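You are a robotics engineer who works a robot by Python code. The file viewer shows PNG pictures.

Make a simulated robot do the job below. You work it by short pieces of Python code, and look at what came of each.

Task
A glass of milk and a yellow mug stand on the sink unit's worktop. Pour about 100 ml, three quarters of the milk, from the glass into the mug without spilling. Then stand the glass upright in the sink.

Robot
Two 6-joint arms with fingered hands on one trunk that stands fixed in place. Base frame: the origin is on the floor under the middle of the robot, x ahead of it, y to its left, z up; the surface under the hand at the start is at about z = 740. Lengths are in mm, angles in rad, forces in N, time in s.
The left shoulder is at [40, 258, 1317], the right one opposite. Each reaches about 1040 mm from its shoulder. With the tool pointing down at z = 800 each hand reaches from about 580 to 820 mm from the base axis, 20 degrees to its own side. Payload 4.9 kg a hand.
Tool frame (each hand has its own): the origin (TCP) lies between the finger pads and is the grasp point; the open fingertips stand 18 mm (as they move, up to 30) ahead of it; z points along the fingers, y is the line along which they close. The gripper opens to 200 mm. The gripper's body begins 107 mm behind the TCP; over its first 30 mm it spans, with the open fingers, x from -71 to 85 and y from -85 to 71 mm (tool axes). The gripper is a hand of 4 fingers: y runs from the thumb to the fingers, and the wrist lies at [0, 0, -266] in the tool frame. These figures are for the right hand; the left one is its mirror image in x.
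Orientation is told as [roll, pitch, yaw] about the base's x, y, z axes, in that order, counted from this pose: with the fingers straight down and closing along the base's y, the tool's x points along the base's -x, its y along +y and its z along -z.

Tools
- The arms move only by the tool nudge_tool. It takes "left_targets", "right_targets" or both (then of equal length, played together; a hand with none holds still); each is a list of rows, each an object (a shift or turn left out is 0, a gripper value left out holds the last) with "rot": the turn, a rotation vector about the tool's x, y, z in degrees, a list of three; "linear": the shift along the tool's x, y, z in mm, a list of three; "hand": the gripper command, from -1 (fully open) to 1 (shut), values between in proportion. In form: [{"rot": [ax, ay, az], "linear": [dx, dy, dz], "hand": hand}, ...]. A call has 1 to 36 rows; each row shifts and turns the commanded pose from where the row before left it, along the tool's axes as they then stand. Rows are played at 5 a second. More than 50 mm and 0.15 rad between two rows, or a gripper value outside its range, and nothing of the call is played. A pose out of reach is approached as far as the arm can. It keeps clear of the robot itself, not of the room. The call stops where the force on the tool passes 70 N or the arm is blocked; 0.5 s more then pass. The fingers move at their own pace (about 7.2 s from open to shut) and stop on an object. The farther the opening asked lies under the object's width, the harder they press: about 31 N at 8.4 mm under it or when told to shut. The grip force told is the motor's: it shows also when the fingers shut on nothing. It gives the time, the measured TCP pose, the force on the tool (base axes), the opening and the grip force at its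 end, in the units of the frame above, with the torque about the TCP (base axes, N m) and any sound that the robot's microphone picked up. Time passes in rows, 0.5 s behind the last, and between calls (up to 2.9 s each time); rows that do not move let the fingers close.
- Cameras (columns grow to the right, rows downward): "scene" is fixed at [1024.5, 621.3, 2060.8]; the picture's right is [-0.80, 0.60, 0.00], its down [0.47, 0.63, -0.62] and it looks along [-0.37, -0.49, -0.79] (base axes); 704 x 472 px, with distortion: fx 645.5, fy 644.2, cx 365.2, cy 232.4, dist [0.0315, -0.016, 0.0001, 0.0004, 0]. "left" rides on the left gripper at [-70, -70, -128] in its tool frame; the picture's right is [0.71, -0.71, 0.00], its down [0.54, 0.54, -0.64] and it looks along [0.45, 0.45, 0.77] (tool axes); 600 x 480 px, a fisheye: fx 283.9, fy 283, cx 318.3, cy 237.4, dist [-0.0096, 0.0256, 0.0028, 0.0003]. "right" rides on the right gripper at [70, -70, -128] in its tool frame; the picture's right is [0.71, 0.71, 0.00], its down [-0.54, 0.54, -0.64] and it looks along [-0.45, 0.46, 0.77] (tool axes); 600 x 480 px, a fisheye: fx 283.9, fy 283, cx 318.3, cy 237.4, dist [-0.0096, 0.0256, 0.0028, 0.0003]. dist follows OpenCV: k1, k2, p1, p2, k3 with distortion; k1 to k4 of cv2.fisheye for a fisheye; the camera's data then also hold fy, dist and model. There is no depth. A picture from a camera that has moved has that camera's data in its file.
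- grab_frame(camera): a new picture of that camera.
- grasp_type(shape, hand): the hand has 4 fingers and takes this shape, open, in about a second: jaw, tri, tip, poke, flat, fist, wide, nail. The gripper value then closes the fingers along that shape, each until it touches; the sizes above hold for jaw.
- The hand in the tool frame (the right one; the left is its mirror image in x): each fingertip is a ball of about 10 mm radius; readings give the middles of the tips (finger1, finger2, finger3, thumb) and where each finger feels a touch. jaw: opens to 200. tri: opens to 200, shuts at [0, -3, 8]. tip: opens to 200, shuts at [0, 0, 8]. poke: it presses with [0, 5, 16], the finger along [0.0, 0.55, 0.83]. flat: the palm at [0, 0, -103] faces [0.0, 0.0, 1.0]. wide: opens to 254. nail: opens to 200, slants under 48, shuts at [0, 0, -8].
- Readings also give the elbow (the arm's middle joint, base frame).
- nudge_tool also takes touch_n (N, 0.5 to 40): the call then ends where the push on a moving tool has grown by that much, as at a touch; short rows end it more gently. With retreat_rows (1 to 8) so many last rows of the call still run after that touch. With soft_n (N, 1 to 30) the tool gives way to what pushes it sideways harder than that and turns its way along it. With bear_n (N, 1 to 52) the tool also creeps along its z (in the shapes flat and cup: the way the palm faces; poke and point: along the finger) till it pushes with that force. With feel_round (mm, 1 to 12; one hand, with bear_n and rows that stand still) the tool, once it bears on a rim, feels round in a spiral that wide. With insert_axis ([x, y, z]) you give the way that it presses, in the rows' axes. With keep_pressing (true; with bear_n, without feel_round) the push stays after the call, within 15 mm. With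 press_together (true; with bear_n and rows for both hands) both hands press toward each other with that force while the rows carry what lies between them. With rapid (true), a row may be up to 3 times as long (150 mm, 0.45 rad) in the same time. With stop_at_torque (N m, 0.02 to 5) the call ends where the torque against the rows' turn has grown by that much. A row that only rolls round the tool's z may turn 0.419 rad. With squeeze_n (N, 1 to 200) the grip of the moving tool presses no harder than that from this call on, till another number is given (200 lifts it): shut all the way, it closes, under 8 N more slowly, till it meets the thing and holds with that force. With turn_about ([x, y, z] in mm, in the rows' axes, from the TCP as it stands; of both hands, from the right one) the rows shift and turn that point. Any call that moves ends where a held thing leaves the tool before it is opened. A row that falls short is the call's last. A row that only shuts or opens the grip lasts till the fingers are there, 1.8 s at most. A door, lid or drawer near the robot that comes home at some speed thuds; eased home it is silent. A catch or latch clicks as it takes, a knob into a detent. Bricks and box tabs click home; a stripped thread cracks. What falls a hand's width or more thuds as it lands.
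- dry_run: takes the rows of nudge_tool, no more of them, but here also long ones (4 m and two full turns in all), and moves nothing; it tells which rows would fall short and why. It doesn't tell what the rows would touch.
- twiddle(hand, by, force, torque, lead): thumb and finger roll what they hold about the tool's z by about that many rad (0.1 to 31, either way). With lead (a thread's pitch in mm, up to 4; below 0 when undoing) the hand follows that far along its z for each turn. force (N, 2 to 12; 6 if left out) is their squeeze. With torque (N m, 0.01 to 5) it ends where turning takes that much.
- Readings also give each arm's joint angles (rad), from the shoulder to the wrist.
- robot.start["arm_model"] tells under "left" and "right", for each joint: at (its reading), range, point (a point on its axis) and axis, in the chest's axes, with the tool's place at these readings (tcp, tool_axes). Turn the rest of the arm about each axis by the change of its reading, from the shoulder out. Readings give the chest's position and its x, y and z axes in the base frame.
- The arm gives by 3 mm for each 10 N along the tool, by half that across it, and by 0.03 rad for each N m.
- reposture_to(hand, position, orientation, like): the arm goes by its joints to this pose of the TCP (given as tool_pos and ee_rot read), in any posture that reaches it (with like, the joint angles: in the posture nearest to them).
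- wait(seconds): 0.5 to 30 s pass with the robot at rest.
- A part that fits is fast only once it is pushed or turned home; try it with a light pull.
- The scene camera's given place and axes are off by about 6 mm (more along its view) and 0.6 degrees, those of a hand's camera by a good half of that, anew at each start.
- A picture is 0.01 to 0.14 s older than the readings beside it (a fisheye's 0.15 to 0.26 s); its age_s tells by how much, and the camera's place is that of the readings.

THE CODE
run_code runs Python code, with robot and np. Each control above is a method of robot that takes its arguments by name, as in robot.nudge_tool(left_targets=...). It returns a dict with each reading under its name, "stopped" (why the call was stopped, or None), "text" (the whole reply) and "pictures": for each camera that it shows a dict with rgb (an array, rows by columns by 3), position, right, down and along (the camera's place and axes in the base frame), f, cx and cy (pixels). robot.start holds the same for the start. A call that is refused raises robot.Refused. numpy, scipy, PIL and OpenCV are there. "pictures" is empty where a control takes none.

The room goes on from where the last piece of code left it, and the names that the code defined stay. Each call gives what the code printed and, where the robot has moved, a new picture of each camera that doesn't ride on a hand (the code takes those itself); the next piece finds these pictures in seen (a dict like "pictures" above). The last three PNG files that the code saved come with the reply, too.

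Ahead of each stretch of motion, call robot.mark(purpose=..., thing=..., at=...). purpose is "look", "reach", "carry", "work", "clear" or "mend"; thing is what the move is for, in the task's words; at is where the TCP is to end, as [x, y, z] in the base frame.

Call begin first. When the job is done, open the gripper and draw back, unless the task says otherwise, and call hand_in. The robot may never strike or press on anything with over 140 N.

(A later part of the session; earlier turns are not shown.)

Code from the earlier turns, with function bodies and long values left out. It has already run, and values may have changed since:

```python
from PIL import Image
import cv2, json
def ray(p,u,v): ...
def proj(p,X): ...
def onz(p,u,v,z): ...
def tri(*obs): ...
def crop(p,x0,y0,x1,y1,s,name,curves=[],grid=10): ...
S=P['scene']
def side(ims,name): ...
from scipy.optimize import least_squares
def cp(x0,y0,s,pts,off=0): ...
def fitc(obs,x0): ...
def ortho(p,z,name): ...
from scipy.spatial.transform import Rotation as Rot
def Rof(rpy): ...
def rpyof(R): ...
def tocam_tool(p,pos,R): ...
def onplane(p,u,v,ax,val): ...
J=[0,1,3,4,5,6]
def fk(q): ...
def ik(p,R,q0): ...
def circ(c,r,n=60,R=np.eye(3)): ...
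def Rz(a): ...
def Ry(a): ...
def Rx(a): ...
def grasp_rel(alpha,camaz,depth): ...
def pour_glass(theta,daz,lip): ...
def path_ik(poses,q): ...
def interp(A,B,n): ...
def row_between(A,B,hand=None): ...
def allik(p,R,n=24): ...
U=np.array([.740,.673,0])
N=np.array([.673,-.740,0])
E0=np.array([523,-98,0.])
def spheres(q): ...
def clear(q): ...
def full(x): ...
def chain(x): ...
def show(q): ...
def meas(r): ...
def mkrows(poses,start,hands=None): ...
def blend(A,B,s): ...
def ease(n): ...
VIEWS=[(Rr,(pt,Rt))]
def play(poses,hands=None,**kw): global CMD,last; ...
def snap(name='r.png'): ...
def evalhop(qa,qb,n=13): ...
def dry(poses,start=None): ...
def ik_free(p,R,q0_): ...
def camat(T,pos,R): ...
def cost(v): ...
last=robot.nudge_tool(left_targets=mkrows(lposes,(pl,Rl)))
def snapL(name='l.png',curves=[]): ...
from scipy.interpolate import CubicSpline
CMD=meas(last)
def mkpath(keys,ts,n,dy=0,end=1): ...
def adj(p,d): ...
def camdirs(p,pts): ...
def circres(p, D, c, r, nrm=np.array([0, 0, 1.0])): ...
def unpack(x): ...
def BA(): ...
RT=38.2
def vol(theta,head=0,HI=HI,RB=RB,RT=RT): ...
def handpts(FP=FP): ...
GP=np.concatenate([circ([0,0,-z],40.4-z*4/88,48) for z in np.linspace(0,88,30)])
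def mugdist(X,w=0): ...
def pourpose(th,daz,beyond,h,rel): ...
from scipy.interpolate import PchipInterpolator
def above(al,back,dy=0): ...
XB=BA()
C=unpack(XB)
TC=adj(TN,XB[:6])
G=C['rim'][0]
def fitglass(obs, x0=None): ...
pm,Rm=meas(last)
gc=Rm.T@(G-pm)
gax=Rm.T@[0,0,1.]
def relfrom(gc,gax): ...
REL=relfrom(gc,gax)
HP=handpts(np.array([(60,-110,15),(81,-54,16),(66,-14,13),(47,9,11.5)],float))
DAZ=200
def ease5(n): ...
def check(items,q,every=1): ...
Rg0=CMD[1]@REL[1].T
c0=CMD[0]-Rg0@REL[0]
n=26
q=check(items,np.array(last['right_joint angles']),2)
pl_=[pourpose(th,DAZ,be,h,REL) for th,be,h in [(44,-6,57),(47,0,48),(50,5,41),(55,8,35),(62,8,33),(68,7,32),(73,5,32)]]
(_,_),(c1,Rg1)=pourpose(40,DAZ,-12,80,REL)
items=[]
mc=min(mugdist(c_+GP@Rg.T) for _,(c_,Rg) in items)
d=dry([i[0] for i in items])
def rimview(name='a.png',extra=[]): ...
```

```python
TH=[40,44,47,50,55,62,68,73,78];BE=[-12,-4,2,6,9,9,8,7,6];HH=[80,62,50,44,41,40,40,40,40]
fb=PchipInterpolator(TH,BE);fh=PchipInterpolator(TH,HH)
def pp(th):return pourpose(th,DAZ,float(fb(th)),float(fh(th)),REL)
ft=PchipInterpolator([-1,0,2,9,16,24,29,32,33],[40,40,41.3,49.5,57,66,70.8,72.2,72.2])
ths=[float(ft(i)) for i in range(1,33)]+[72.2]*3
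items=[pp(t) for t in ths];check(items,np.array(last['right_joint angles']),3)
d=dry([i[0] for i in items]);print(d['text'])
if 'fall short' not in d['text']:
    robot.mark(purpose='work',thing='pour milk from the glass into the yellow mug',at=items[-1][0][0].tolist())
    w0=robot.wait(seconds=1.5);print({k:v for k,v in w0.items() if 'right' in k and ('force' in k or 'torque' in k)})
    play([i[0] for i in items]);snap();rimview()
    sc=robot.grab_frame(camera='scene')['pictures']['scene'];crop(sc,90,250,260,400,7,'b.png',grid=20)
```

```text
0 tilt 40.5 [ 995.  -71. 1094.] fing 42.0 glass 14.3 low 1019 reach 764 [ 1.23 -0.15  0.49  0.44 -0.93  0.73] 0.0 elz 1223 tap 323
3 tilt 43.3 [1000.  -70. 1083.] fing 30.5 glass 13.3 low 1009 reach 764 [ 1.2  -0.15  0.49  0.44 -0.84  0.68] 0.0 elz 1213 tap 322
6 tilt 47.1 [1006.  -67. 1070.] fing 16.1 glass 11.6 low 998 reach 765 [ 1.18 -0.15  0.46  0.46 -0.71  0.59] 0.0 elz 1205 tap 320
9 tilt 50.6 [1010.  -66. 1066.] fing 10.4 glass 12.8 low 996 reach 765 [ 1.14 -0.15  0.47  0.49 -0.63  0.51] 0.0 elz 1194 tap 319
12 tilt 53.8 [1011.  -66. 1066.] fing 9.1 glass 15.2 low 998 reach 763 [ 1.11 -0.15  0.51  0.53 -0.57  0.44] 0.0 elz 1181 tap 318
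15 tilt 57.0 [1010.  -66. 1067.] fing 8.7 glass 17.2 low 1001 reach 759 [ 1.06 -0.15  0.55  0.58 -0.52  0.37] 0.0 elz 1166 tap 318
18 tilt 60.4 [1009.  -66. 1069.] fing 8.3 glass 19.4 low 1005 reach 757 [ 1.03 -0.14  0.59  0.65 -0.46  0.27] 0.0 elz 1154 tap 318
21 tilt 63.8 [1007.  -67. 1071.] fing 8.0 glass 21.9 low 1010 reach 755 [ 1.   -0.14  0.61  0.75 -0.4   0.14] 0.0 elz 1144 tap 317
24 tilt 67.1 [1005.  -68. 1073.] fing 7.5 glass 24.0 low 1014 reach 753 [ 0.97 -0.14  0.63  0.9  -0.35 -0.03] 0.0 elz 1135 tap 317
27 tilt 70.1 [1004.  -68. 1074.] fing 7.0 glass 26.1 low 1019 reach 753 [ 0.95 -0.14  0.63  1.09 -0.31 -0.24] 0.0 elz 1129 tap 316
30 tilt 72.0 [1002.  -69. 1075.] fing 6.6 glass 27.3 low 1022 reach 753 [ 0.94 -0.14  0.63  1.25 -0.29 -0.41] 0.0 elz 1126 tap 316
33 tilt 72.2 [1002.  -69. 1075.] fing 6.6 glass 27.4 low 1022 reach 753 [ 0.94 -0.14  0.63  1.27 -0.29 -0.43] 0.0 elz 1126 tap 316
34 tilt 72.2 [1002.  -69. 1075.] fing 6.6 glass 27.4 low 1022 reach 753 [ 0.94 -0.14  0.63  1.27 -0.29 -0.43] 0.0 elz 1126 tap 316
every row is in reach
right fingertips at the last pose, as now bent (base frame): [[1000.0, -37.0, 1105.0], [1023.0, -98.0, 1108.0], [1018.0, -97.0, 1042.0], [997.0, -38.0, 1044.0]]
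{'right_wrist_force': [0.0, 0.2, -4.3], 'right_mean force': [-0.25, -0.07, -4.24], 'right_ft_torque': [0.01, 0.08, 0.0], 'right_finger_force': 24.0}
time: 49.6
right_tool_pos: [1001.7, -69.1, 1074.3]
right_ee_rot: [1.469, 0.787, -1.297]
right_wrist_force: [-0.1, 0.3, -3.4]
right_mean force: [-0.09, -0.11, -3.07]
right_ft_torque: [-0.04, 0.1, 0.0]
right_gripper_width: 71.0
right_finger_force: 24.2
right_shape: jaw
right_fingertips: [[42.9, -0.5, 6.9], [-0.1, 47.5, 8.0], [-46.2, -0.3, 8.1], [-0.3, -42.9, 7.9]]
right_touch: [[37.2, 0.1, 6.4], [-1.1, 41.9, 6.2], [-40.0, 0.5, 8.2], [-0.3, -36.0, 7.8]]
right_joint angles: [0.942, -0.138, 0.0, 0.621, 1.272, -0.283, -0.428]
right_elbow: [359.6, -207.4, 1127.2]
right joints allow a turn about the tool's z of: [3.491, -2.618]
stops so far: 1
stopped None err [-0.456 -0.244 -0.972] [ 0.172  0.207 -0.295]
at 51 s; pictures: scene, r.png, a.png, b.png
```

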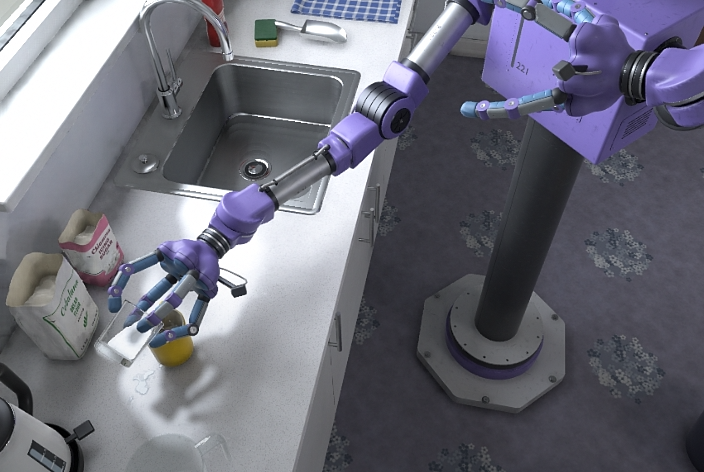

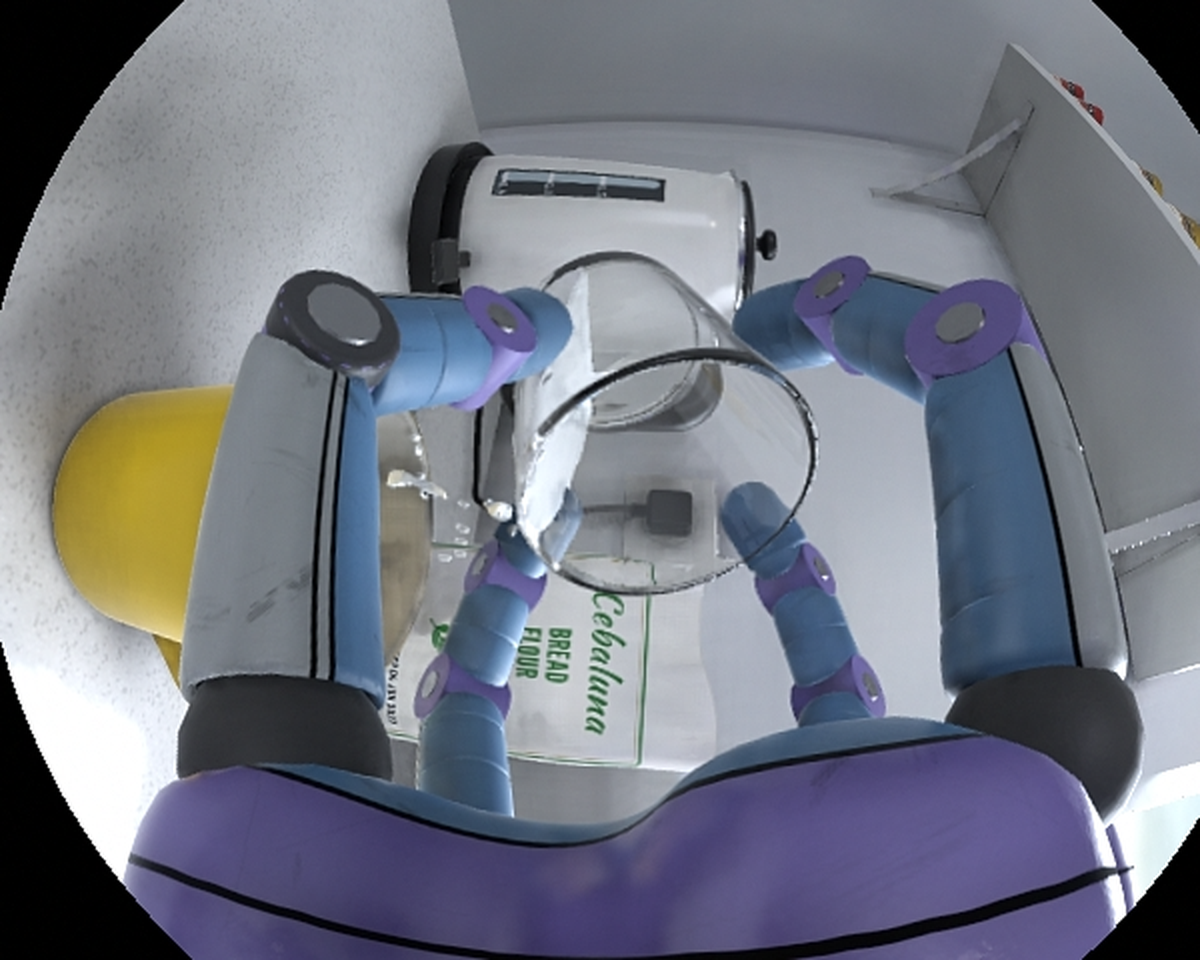

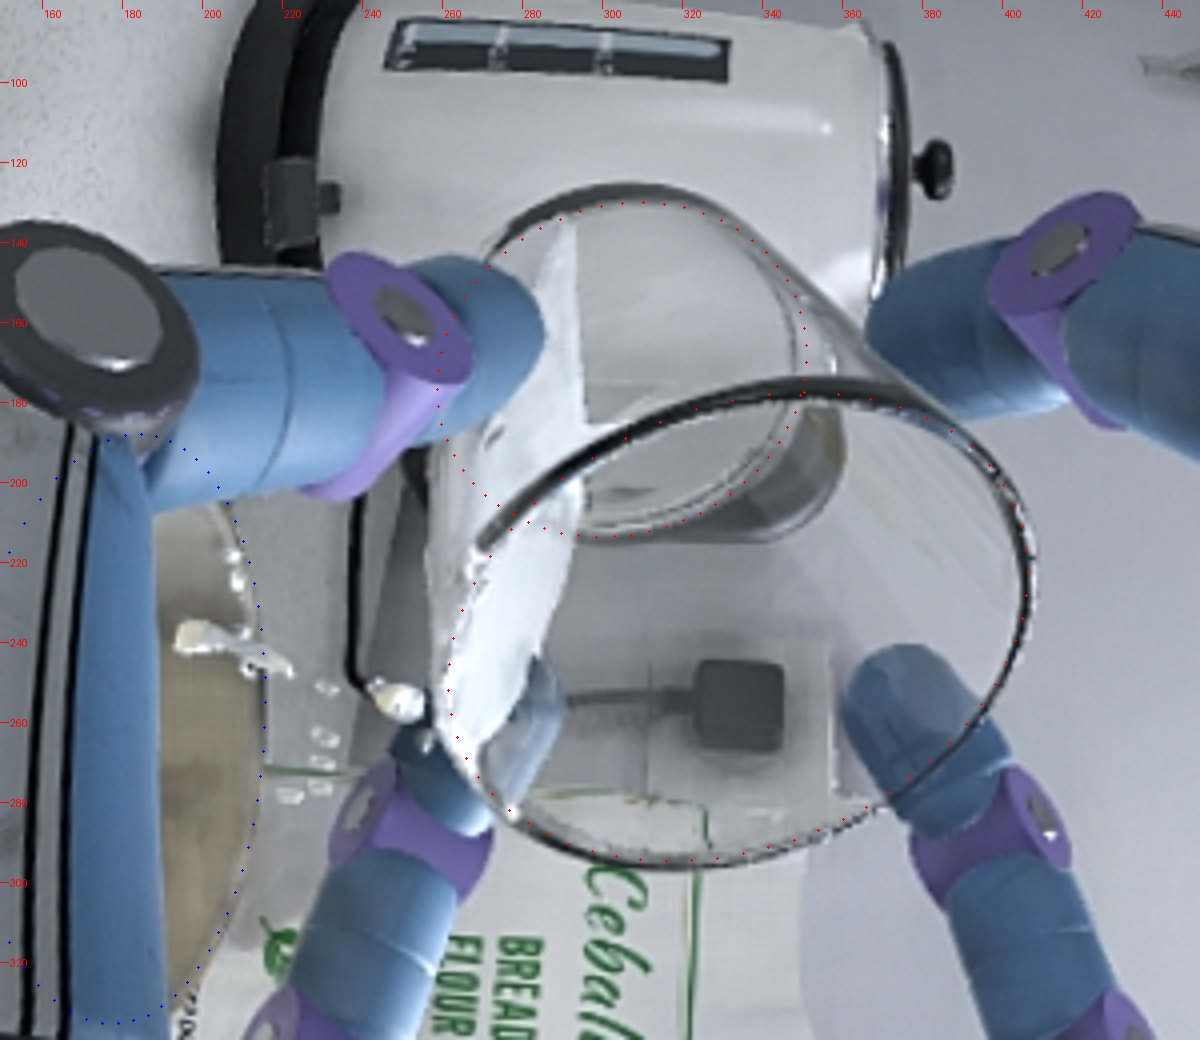

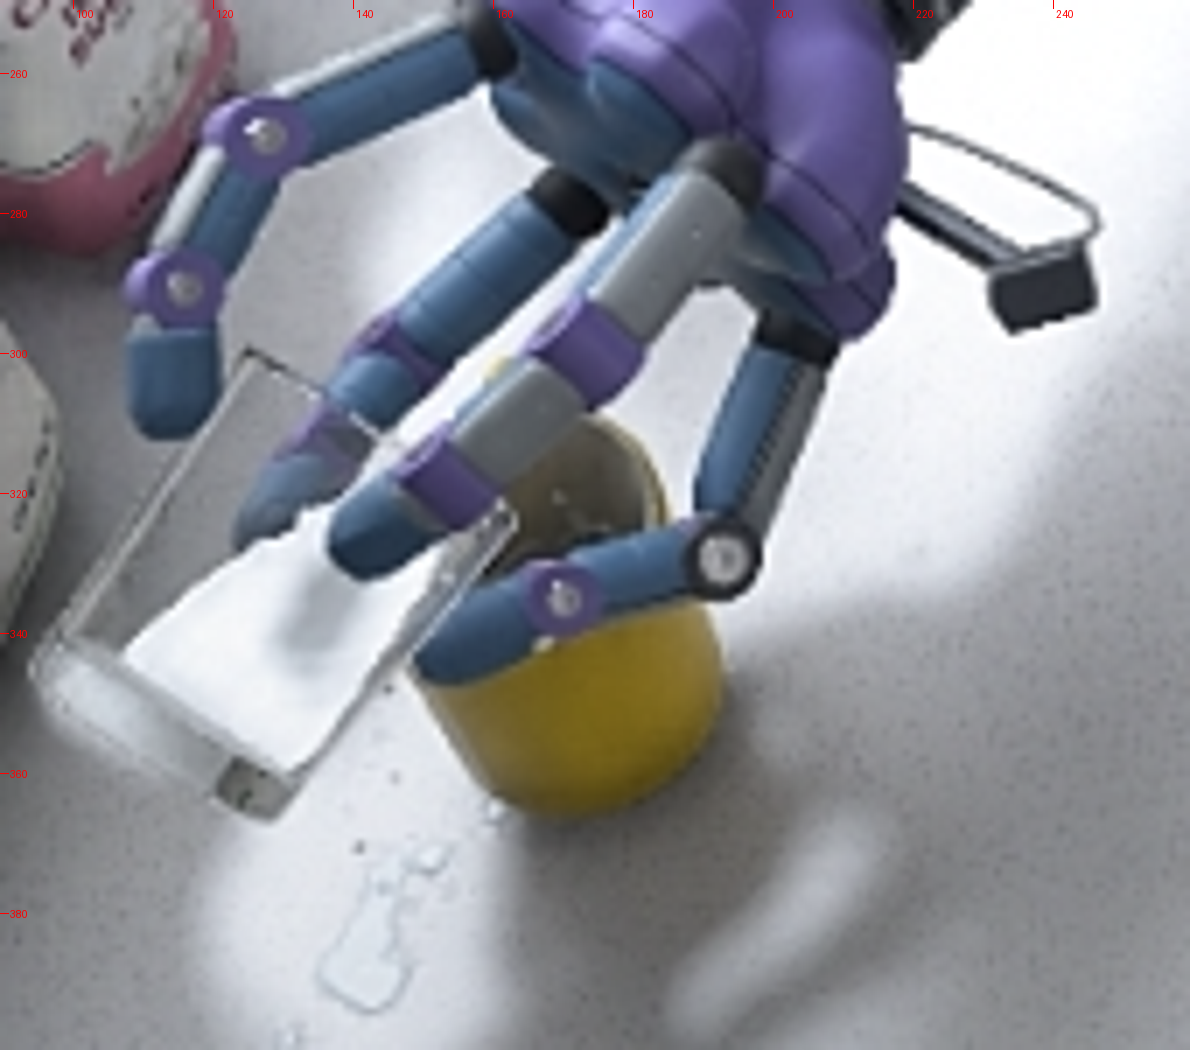

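```python
sc=seen['scene'];crop(sc,110,330,190,420,12,'b.png',grid=10)
r=robot.grab_frame(camera='right');print(r.get('time'))
p=r['pictures']['right'];VIEWS.append((p,meas(last)))
pm,Rm=meas(last);Rg=REL[1].T;c=-Rg@REL[0];up=Rm.T@[0,0,1.];th=np.degrees(np.arccos(up@Rg[:,2]));print(th,vol(th),vol(th,1),vol(th,2))
def levelcurve(head):
    ug=Rg.T@up;l=-ug*[1,1,0];l/=np.linalg.norm(l);s=np.cross([0,0,1],l);t=np.radians(th);out=[]
    for z in np.linspace(0,80,25):
        r=RT+(34-RT)*z/80;x0=RT-(z*np.cos(t)+head)/np.sin(t)
        if abs(x0)<r:
            y=np.sqrt(r*r-x0*x0)
            for yy in ([-y,y] if z<80 else np.linspace(-y,y,12)):out.append(l*x0+s*yy+[0,0,-z])
    return c+np.array(out)@Rg.T
t=dict(TC);t['rgb']=p['rgb']
side([crop(t,220,115,340,285,6,'a.png',[(levelcurve(0),(255,0,0)),(levelcurve(3),(0,160,0))],grid=20),crop(t,220,115,340,285,6,'a.png',grid=20)],'a.png')
Image.fromarray(p['rgb']).resize((1200,960),Image.LANCZOS).save('r.png')
```

```text
None
72.06412442376723 32.879473115230766 36.94350908314265 41.21449946224089
at 54 s; pictures: b.png, a.png, r.png
```

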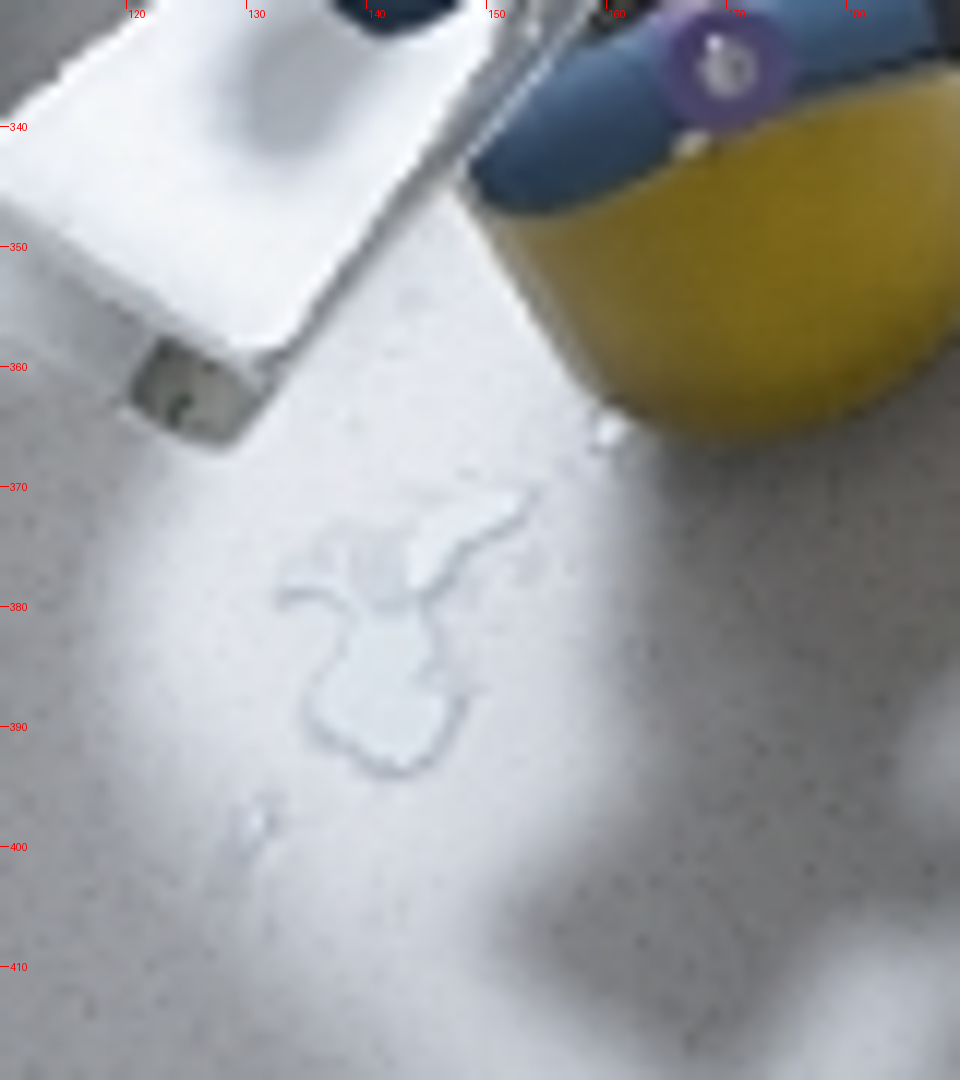

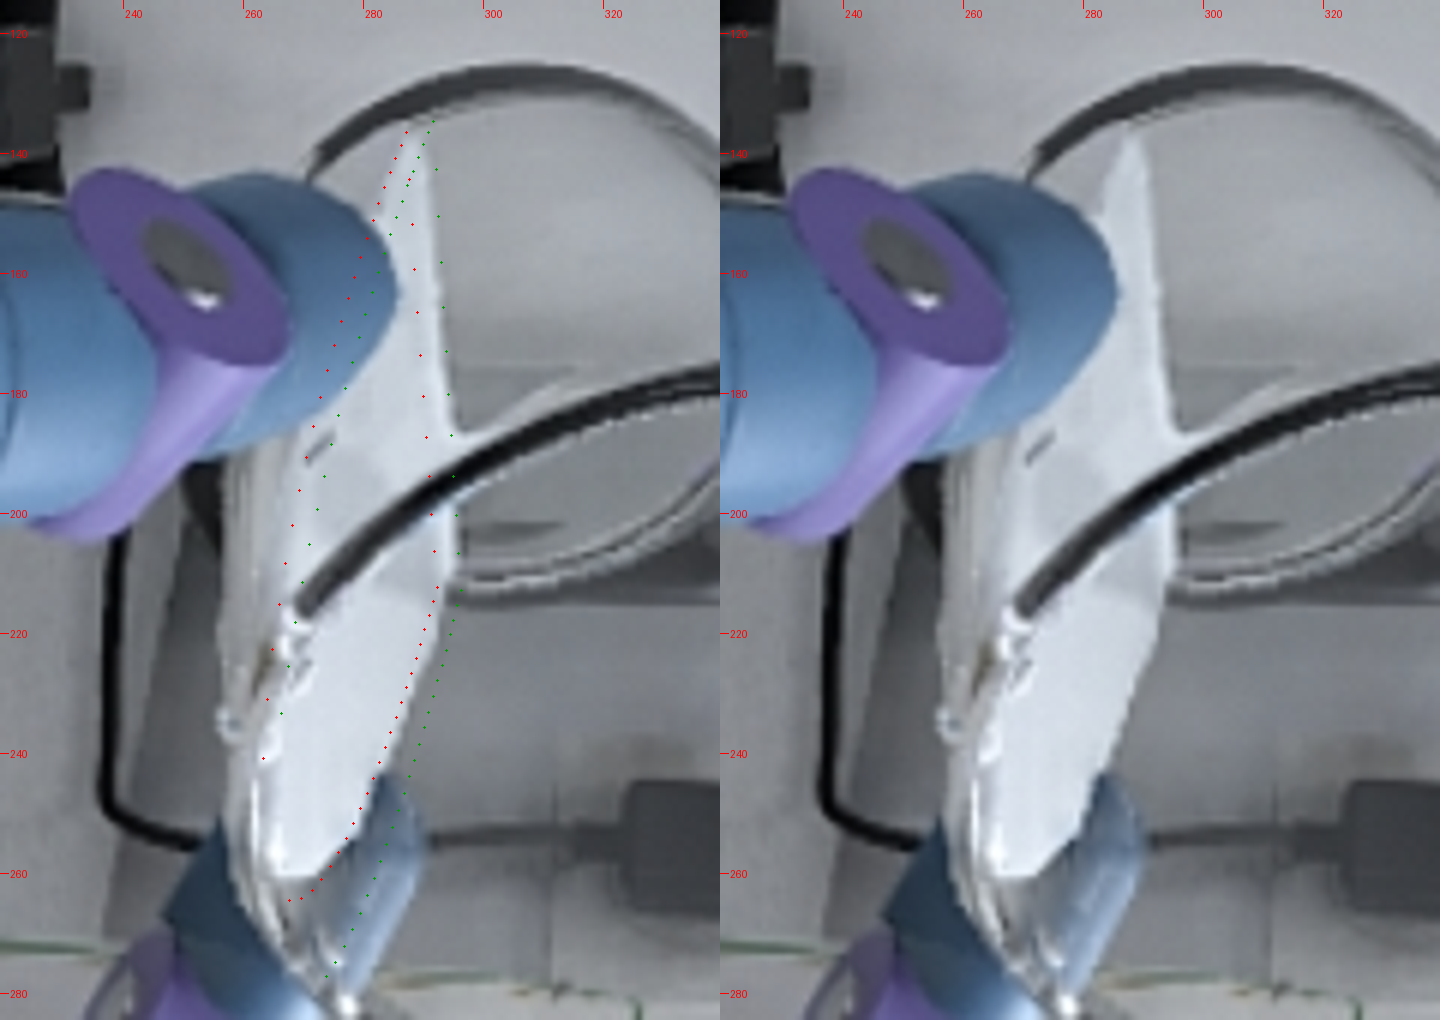

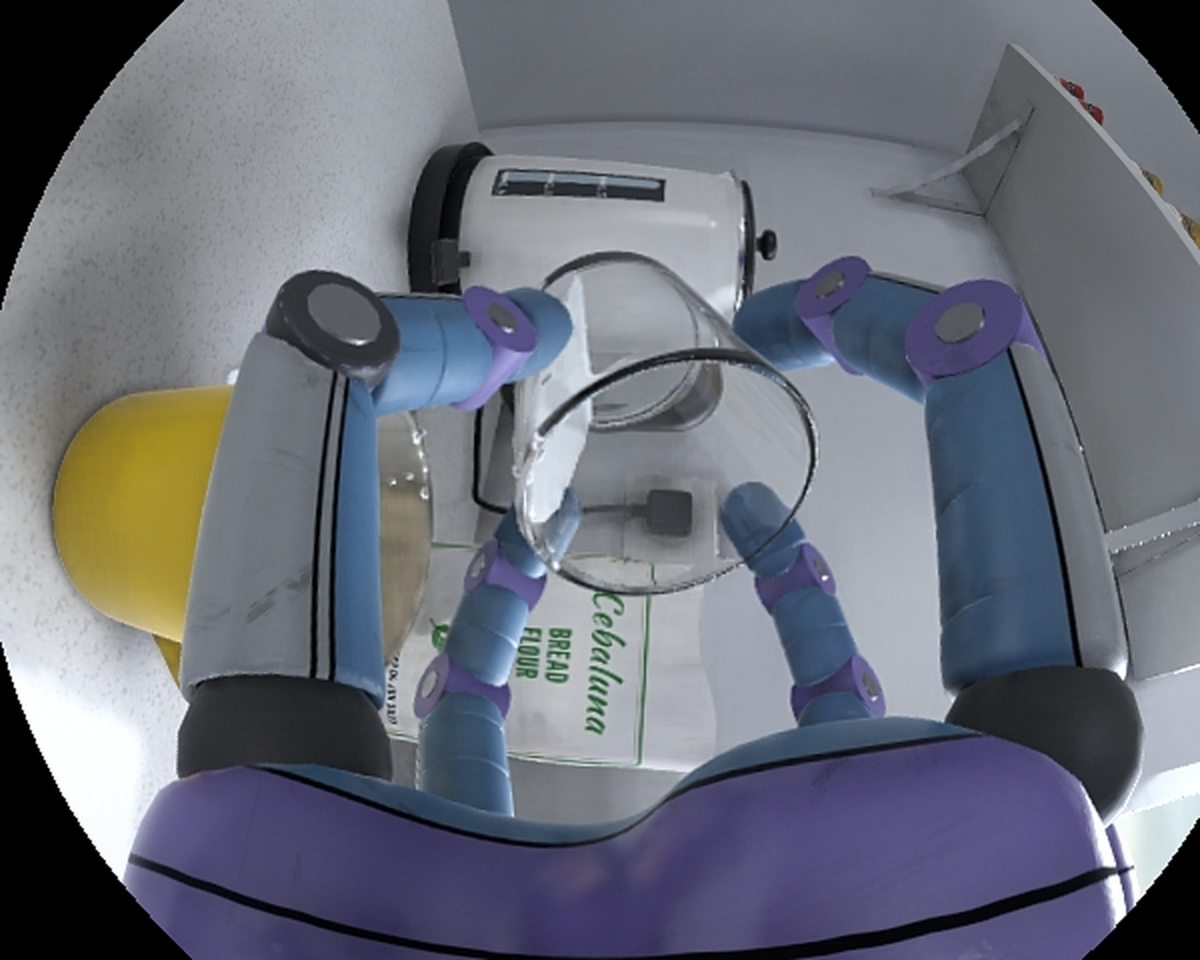

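```python
V0=adj(VIEWS[0][0],XB[:6]);SC=adj(S,XB[6:12])
print('drain',tri((SC,255,169.3),(V0,296,91.3)))
def un_(X):return np.array([(X-E0)@U,(X-E0)@N,X[2]]).round()
for n_,p_,pts in [('front top',V0,cp(150,0,4,[(955,10),(1020,270),(1080,600)])),('left top',V0,cp(150,0,4,[(530,888),(750,835),(1000,768)])),('back top',V0,cp(150,0,4,[(150,370),(330,700)])),
                  ('front top',SC,cp(100,0,5,[(1200,480),(1080,860)])),('left top',SC,cp(100,0,5,[(400,912),(900,995)]))]:
    print(n_,[un_(onz(p_,u,v,914)) for u,v in pts])
for n_,pts in [('front floor',cp(150,0,4,[(845,10),(920,280),(972,520)])),('left floor',cp(150,0,4,[(570,712),(720,668),(920,614)]))]:
    print(n_,[un_(onz(V0,u,v,745)) for u,v in pts])
print('drain',un_(onz(V0,296,91.3,740)),un_(onz(V0,314.5,91.3,740)))
print('spout',tri((SC,228,57),(V0,257,157)))
pts=np.array([onz(SC,u,v,914) for u,v in cp(110,330,12,[(530,490),(430,600),(465,710),(400,775),(310,720),(345,610),(280,595),(340,535),(440,500)])])
print('patch mm2',cv2.contourArea(pts[:,:2].astype(np.float32)),pts.mean(0))
```

```text
drain (array([ 520.807, -569.694,  735.562]), [1.4, 1.4])
front top [array([-457.,  131.,  914.]), array([-341.,  131.,  914.]), array([-176.,  131.,  914.])]
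left top [array([-90., 449., 914.]), array([-88., 323., 914.]), array([-91., 186., 914.])]
back top [array([-424.,  508.,  914.]), array([-234.,  502.,  914.])]
front top [array([-471.,  132.,  914.]), array([-183.,  129.,  914.])]
left top [array([-85., 441., 914.]), array([-81., 191., 914.])]
front floor [array([-480.,  147.,  745.]), array([-318.,  147.,  745.]), array([-164.,  149.,  745.])]
left floor [array([-106.,  433.,  745.]), array([-107.,  329.,  745.]), array([-108.,  195.,  745.])]
drain [-320.  346.  740.] [-307.  305.  740.]
spout (array([ 530.013, -583.59 , 1115.073]), [0.3, 0.3])
patch mm2 891.2439994934248 [1047.592  -55.821  914.   ]
at 54 s; pictures: none, as the robot has not moved
```

```python
HPo=handpts(np.array([(60,-110,15),(89,-58,16),(79,-16,13),(61,9,11.5)],float))
def walld(X,w):
    u=(X-E0)@U;n_=(X-E0)@N;z=X[:,2];ins=np.clip((914-z)/170,0,1)*17
    h=np.minimum(-89-ins-u,n_-131-ins);v=z-915
    return (np.where(v>0,np.hypot(np.maximum(h,0),v),h)-w).min()
def sinkpose(u,n_,daz,zb=740):
    c=E0+u*U+n_*N+[0,0,zb+88.8];R=Rz(daz);return (c+R@REL[0],R@REL[1]),(c,R)
for daz in [150,170,190,205,220]:
    for u,n_ in [(-195,250),(-200,275),(-215,285)]:
        (p,R),_=sinkpose(u,n_,daz);q,e=ik(p,R,[0,.55,0,1.85,1.2,-2,1.8]);pts=fk(q)[2]
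        arm=np.array([pts[3]+(pts[5]-pts[3])*s for s in np.linspace(0,1,10)])
        q2,_=ik(p+[0,0,200],R,q);q3,_=ik(p+[0,0,100],R,q)
        print(daz,u,n_,'walls',round(walld(p+HPo[:,:3]@R.T,HPo[:,3])),'cam',round(walld((p+R@[70,-70,-128])[None],22)),'arm',round(walld(arm,55)),'tap',round(clear(q)),round(clear(q3)),round(clear(q2)),q[J].round(2),q2[J].round(2),pts[3].round())
```

```text
150 -195 250 walls 3 cam 6 arm 8 tap 133 95 69 [ 0.09  0.4   1.81  0.98 -2.06  2.07] [ 0.32  0.59  2.02  1.84 -2.86  2.81] [ 102. -404.  978.]
150 -200 275 walls 17 cam 10 arm 16 tap 111 75 52 [ 0.12  0.44  1.75  1.   -2.03  2.04] [ 0.37  0.59  1.95  1.83 -2.86  2.76] [ 113. -418.  986.]
150 -215 285 walls 32 cam 23 arm 25 tap 94 59 35 [ 0.11  0.5   1.74  1.04 -1.99  2.03] [ 0.35  0.67  1.94  1.78 -2.72  2.66] [ 107. -437.  995.]
170 -195 250 walls -4 cam 15 arm 19 tap 115 85 67 [ 0.06  0.48  1.81  1.08 -1.97  1.71] [ 0.31  0.67  2.02  1.81 -2.66  2.35] [  92. -431.  989.]
170 -200 275 walls 13 cam 34 arm 27 tap 91 65 47 [ 0.09  0.52  1.75  1.1  -1.93  1.67] [ 0.33  0.7   1.95  1.76 -2.57  2.24] [ 103. -443.  997.]
170 -215 285 walls 28 cam 47 arm 37 tap 76 50 29 [ 0.08  0.57  1.74  1.13 -1.9   1.66] [ 0.31  0.79  1.95  1.75 -2.46  2.17] [  97. -461. 1007.]
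190 -195 250 walls 1 cam 4 arm 31 tap 93 75 57 [ 0.05  0.55  1.79  1.2  -1.91  1.35] [ 0.29  0.77  1.99  1.82 -2.46  1.89] [  89. -453. 1001.]
190 -200 275 walls 19 cam 24 arm 39 tap 70 55 35 [ 0.09  0.58  1.73  1.22 -1.88  1.3 ] [ 0.32  0.79  1.93  1.8  -2.41  1.81] [ 100. -462. 1009.]
190 -215 285 walls 34 cam 33 arm 49 tap 55 40 17 [ 0.07  0.63  1.72  1.25 -1.84  1.28] [ 0.29  0.87  1.92  1.8  -2.31  1.74] [  94. -479. 1019.]
205 -195 250 walls 12 cam 2 arm 38 tap 77 67 48 [ 0.06  0.58  1.76  1.29 -1.9   1.07] [ 0.29  0.81  1.96  1.87 -2.39  1.59] [  92. -464. 1008.]
205 -200 275 walls 28 cam 21 arm 46 tap 54 45 26 [ 0.1   0.61  1.69  1.3  -1.88  1.02] [ 0.32  0.82  1.89  1.86 -2.36  1.52] [ 104. -471. 1016.]
205 -215 285 walls 43 cam 30 arm 56 tap 39 30 9 [ 0.09  0.66  1.68  1.33 -1.84  1.  ] [ 0.29  0.9   1.88  1.86 -2.27  1.45] [  98. -486. 1026.]
220 -195 250 walls 29 cam 4 arm 43 tap 61 53 41 [ 0.09  0.6   1.71  1.37 -1.92  0.81] [ 0.31  0.82  1.91  1.95 -2.4   1.33] [ 100. -469. 1013.]
220 -200 275 walls 41 cam 25 arm 50 tap 39 29 19 [ 0.13  0.62  1.64  1.39 -1.91  0.76] [ 0.34  0.82  1.84  1.93 -2.38  1.26] [ 112. -475. 1020.]
220 -215 285 walls 56 cam 34 arm 60 tap 24 13 1 [ 0.12  0.67  1.63  1.42 -1.87  0.73] [ 0.32  0.89  1.83  1.94 -2.3   1.19] [ 107. -489. 1030.]
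at 54 s; pictures: none, as the robot has not moved
```

```python
fb2=PchipInterpolator([32,45,60,72.2],[-30,-12,3,float(fb(72.2))]);fh2=PchipInterpolator([32,45,60,72.2],[96,76,49,40])
itA=[pourpose(t,DAZ,float(fb2(t)),float(fh2(t)),REL) for t in 72.2-40.2*ease(10)]
q=check(itA,np.array(last['right_joint angles']),2)
cA=itA[-1][1][0];SU,SN,SD=-208,280,190
def W_(u,n_,z):return E0+u*U+n_*N+[0,0,z]
print(un_(cA))
ks=[0,.2,.42,.6,.72,.86,1]
KP=np.array([cA,W_(235,276,1114),W_(40,268,1072),W_(-115,266,1040),W_(-180,271,995),W_(-205,278,922),W_(SU,SN,754+88.8)])
cP=CubicSpline(ks,KP,bc_type='natural');cT=PchipInterpolator([0,.2,.42,.6,1],[32,20,6,0,0]);cD=PchipInterpolator([0,.6,1],[DAZ,SD,SD])
n=32;itB=[]
for s_ in .15*np.linspace(0,1,n+1)[1:]+.85*ease(n):
    c_=cP(s_);Rg=Rz(float(cD(s_)))@Ry(float(cT(s_)));itB.append(((c_+Rg@REL[0],Rg@REL[1]),(c_,Rg)))
check(itB,q,2)
print([(round(walld(c_+GP@Rg.T,0)),round(walld(p+HP[:,:3]@R.T,HP[:,3]))) for (p,R),(c_,Rg) in itB])
print(dry([i[0] for i in itA[1::2]+itB[1:]])['text'])
rows=mkrows([i[0] for i in itA+itB],CMD);print(max(np.linalg.norm(r['linear']) for r in rows),max(np.linalg.norm(r['rot']) for r in rows))
```

```text
0 tilt 71.1 [1003.  -69. 1075.] fing 7.2 glass 27.0 low 1021 reach 753 [ 0.94 -0.14  0.63  1.17 -0.3  -0.32] 0.0 elz 1127 tap 316
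2 tilt 63.5 [1004.  -68. 1076.] fing 13.1 glass 25.0 low 1015 reach 749 [ 0.97 -0.14  0.67  0.7  -0.44  0.21] 0.0 elz 1136 tap 317
4 tilt 52.1 [1000.  -70. 1086.] fing 28.4 glass 23.5 low 1016 reach 749 [ 1.05 -0.15  0.67  0.48 -0.72  0.57] 0.0 elz 1163 tap 320
6 tilt 40.7 [ 989.  -74. 1099.] fing 47.3 glass 16.7 low 1024 reach 757 [ 1.18 -0.15  0.59  0.44 -0.99  0.76] 0.0 elz 1206 tap 322
8 tilt 33.1 [ 980.  -77. 1105.] fing 55.3 glass 23.9 low 1028 reach 767 [ 1.3  -0.15  0.44  0.45 -1.1   0.83] 0.0 elz 1251 tap 327
9 tilt 32.0 [ 978.  -77. 1106.] fing 56.4 glass 25.2 low 1029 reach 768 [ 1.33 -0.15  0.4   0.45 -1.11  0.84] 0.0 elz 1260 tap 328
[ 343.  290. 1123.]
0 tilt 31.6 [ 976.  -79. 1106.] fing 56.5 glass 25.8 low 1029 reach 766 [ 1.31 -0.15  0.44  0.45 -1.15  0.85] 0.0 elz 1253 tap 327
2 tilt 29.9 [ 964.  -87. 1106.] fing 56.6 glass 26.7 low 1028 reach 759 [ 1.25 -0.15  0.56  0.46 -1.26  0.91] 0.0 elz 1233 tap 325
4 tilt 27.3 [ 946.  -99. 1105.] fing 58.1 glass 21.3 low 1027 reach 747 [ 1.19 -0.15  0.7   0.48 -1.4   0.99] 0.0 elz 1210 tap 322
6 tilt 23.9 [ 919. -117. 1102.] fing 66.7 glass 24.3 low 1025 reach 730 [ 1.12 -0.14  0.85  0.52 -1.58  1.08] 0.0 elz 1187 tap 318
8 tilt 19.6 [ 882. -144. 1095.] fing 90.4 glass 33.4 low 1018 reach 705 [ 1.04 -0.12  1.02  0.59 -1.79  1.18] 0.0 elz 1158 tap 308
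10 tilt 14.3 [ 832. -184. 1081.] fing 108.9 glass 69.6 low 1005 reach 671 [ 0.94 -0.08  1.21  0.73 -2.05  1.31] 0.0 elz 1124 tap 287
12 tilt 8.7 [ 771. -235. 1063.] fing 159.3 glass 140.6 low 989 reach 631 [ 0.83 -0.    1.4   0.95 -2.34  1.49] 0.0 elz 1089 tap 252
14 tilt 4.4 [ 706. -290. 1048.] fing 226.3 glass 226.8 low 976 reach 586 [ 0.71  0.12  1.59  1.28 -2.64  1.73] 0.0 elz 1058 tap 205
16 tilt 0.8 [ 646. -342. 1034.] fing 291.9 glass 309.2 low 964 reach 548 [ 0.59  0.29  1.74  1.67 -2.86  1.99] 3.5 elz 1039 tap 142
18 tilt 0.0 [ 599. -386. 1012.] fing 347.5 glass 372.2 low 942 reach 518 [ 0.46  0.49  1.85  1.77 -2.74  1.96] 0.0 elz 1036 tap 88
20 tilt 0.0 [ 570. -417.  978.] fing 381.5 glass 412.1 low 909 reach 504 [ 0.31  0.66  1.89  1.67 -2.42  1.76] 0.0 elz 1046 tap 53
22 tilt 0.0 [ 558. -434.  940.] fing 395.3 glass 430.5 low 870 reach 507 [ 0.21  0.73  1.88  1.57 -2.2   1.61] 0.0 elz 1051 tap 44
24 tilt 0.0 [ 555. -441.  902.] fing 400.2 glass 439.1 low 832 reach 517 [ 0.15  0.72  1.85  1.47 -2.08  1.51] 0.0 elz 1043 tap 54
26 tilt 0.0 [ 555. -443.  869.] fing 403.0 glass 445.3 low 800 reach 528 [ 0.12  0.68  1.81  1.38 -2.    1.43] 0.0 elz 1033 tap 56
28 tilt 0.0 [ 555. -444.  844.] fing 405.8 glass 450.6 low 775 reach 538 [ 0.1   0.65  1.78  1.32 -1.94  1.37] 0.0 elz 1025 tap 55
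30 tilt 0.0 [ 555. -444.  828.] fing 408.0 glass 454.5 low 759 reach 544 [ 0.09  0.63  1.75  1.28 -1.9   1.33] 0.0 elz 1020 tap 57
31 tilt 0.0 [ 555. -444.  824.] fing 408.7 glass 455.5 low 755 reach 546 [ 0.09  0.63  1.74  1.27 -1.89  1.32] 0.0 elz 1019 tap 58
[(114, 149), (114, 149), (113, 150), (113, 150), (112, 149), (111, 149), (110, 148), (107, 146), (103, 143), (97, 137), (90, 131), (82, 123), (74, 116), (67, 108), (61, 102), (55, 97), (49, 90), (40, 85), (29, 85), (37, 73), (53, 65), (63, 60), (69, 56), (71, 49), (72, 45), (71, 43), (71, 40), (70, 38), (69, 37), (68, 36), (67, 36), (67, 35)]
right hand would fall short: row 21 (row 21: joint 5 at its end (1 is at the shoulder); short by 10.0 mm and 0.017 rad; another posture of the arm reaches the last pose)
right fingertips at the last pose, as now bent (base frame): [[579.0, -407.0, 824.0], [594.0, -469.0, 823.0], [530.0, -479.0, 807.0], [521.0, -417.0, 808.0]]
43.22369893581444 5.94960000000001
at 54 s; pictures: scene
```

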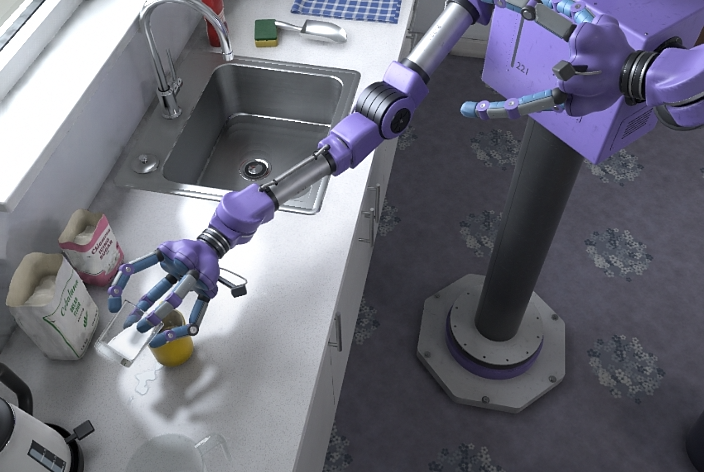

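```python
fb2=PchipInterpolator([35,47,60,72.2],[-29,-12,2,float(fb(72.2))]);fh2=PchipInterpolator([35,47,60,72.2],[94,74,50,40])
itA=[pourpose(t,DAZ,float(fb2(t)),float(fh2(t)),REL) for t in 72.2-37.2*ease(9)]
KP[0]=itA[-1][1][0];KP[1]=W_(230,275,1112)
cP=CubicSpline(ks,KP,bc_type='natural');cT=PchipInterpolator([0,.2,.42,.6,.75,.92,1],[35,24,14,8,3,0,0])
itB=[]
for s_ in .15*np.linspace(0,1,n+1)[1:]+.85*ease(n):
    c_=cP(s_);Rg=Rz(float(cD(s_)))@Ry(float(cT(s_)));itB.append(((c_+Rg@REL[0],Rg@REL[1]),(c_,Rg)))
check(itA+itB,np.array(last['right_joint angles']),3)
m1=min(mugdist(c_+GP@Rg.T) for _,(c_,Rg) in itA+itB);m2=min(min(walld(c_+GP@Rg.T,0),walld(p+HP[:,:3]@R.T,HP[:,3])) for (p,R),(c_,Rg) in itB)
d=dry([i[0] for i in itA[::2]+itB[1:]]);print(m1,m2,d['text'])
if m1>12 and m2>20 and 'fall short' not in d['text']:
    robot.mark(purpose='work',thing='end the pour: tip the glass back over the mug',at=itA[-1][0][0].tolist())
    play([i[0] for i in itA]);snap('a.png')
    if last['stopped'] is None:
        robot.mark(purpose='carry',thing='glass, into the sink',at=sinkpose(SU,SN,SD)[0][0].tolist())
        play([i[0] for i in itB]);snap();snapL()
```

```text
0 tilt 70.9 [1003.  -69. 1075.] fing 7.3 glass 27.0 low 1021 reach 753 [ 0.94 -0.14  0.64  1.15 -0.3  -0.3 ] 0.0 elz 1127 tap 316
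3 tilt 56.7 [1001.  -69. 1081.] fing 21.8 glass 24.3 low 1015 reach 747 [ 1.01 -0.15  0.69  0.53 -0.61  0.47] 0.0 elz 1149 tap 319
6 tilt 39.7 [ 985.  -75. 1102.] fing 50.3 glass 18.8 low 1027 reach 755 [ 1.17 -0.15  0.61  0.45 -1.03  0.78] 0.0 elz 1205 tap 322
9 tilt 34.6 [ 976.  -79. 1106.] fing 55.7 glass 25.4 low 1029 reach 758 [ 1.23 -0.15  0.57  0.45 -1.15  0.85] 0.0 elz 1223 tap 324
12 tilt 31.8 [ 955.  -93. 1105.] fing 55.3 glass 25.3 low 1028 reach 743 [ 1.15 -0.15  0.74  0.47 -1.31  0.93] 0.0 elz 1196 tap 321
15 tilt 27.2 [ 916. -119. 1100.] fing 65.2 glass 22.9 low 1023 reach 715 [ 1.05 -0.14  0.96  0.51 -1.55  1.06] 0.0 elz 1162 tap 316
18 tilt 21.8 [ 856. -165. 1087.] fing 98.0 glass 49.3 low 1010 reach 668 [ 0.91 -0.1   1.23  0.63 -1.85  1.2 ] 0.0 elz 1116 tap 295
21 tilt 16.1 [ 772. -235. 1063.] fing 160.9 glass 133.5 low 987 reach 603 [ 0.74  0.01  1.53  0.88 -2.18  1.39] 0.0 elz 1064 tap 246
24 tilt 11.2 [ 678. -316. 1041.] fing 261.9 glass 257.5 low 967 reach 534 [ 0.56  0.25  1.79  1.29 -2.45  1.65] 0.0 elz 1028 tap 167
27 tilt 6.9 [ 601. -386. 1012.] fing 349.4 glass 365.0 low 939 reach 493 [ 0.37  0.58  1.93  1.57 -2.38  1.74] 0.0 elz 1037 tap 84
30 tilt 2.9 [ 564. -427.  959.] fing 392.6 glass 423.3 low 888 reach 495 [ 0.21  0.76  1.92  1.57 -2.16  1.62] 0.0 elz 1058 tap 45
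33 tilt 0.5 [ 556. -441.  902.] fing 400.6 glass 439.0 low 832 reach 516 [ 0.14  0.72  1.85  1.46 -2.06  1.5 ] 0.0 elz 1045 tap 54
36 tilt 0.0 [ 555. -443.  856.] fing 404.4 glass 448.1 low 786 reach 533 [ 0.11  0.67  1.79  1.35 -1.96  1.4 ] 0.0 elz 1029 tap 55
39 tilt 0.0 [ 555. -444.  828.] fing 408.0 glass 454.5 low 759 reach 544 [ 0.09  0.63  1.75  1.28 -1.9   1.33] 0.0 elz 1020 tap 57
40 tilt 0.0 [ 555. -444.  824.] fing 408.7 glass 455.5 low 755 reach 546 [ 0.09  0.63  1.74  1.27 -1.89  1.32] 0.0 elz 1019 tap 58
17.557934271643585 30.759206616472166 every row is in reach
right fingertips at the last pose, as now bent (base frame): [[579.0, -407.0, 824.0], [594.0, -470.0, 823.0], [530.0, -479.0, 807.0], [521.0, -417.0, 808.0]]
time: 56.5
right_tool_pos: [978.0, -77.5, 1105.3]
right_ee_rot: [0.675, 0.564, -1.806]
right_wrist_force: [-0.5, 0.8, -2.7]
right_ft_torque: [-0.03, 0.12, 0.03]
right_gripper_width: 71.0
right_finger_force: 24.1
right_shape: jaw
right_fingertips: [[43.8, -0.3, 7.0], [-0.1, 47.5, 8.0], [-46.2, -0.3, 8.1], [-0.3, -42.9, 7.9]]
right_touch: [[36.9, 0.3, 5.4], [-1.1, 42.7, 6.0], [-40.4, 1.0, 8.3], [-0.8, -36.3, 7.9]]
right_joint angles: [1.237, -0.154, 0.0, 0.546, 0.454, -1.126, 0.836]
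right_elbow: [397.5, -202.5, 1224.5]
right joints allow a turn about the tool's z of: [2.094, -3.84]
stops so far: 1
stopped None err [-1.177 -0.281 -0.739] [ 0.145  0.166 -0.046]
time: 63.4
right_tool_pos: [554.6, -442.0, 823.7]
right_ee_rot: [0.169, 0.174, -2.167]
right_wrist_force: [0.0, 0.1, -2.9]
right_ft_torque: [0.0, 0.0, 0.01]
right_gripper_width: 71.0
right_finger_force: 24.4
right_shape: jaw
right_fingertips: [[43.8, -0.3, 7.0], [-0.1, 47.5, 8.0], [-46.2, -0.3, 8.1], [-0.3, -42.9, 7.9]]
right_touch: [[36.8, 1.0, 6.2], [0.2, 42.2, 6.0], [-38.2, 0.6, 7.6], [-1.9, -35.6, 7.9]]
right_joint angles: [0.086, 0.623, 0.0, 1.745, 1.265, -1.89, 1.325]
right_elbow: [100.3, -475.6, 1017.0]
right joints allow a turn about the tool's z of: [1.571, -4.189]
stops so far: 1
stopped None err [ 0.018  1.871 -0.678] [ 0.206 -0.003  0.005]
at 63 s; pictures: scene, a.png, r.png, l.png
```

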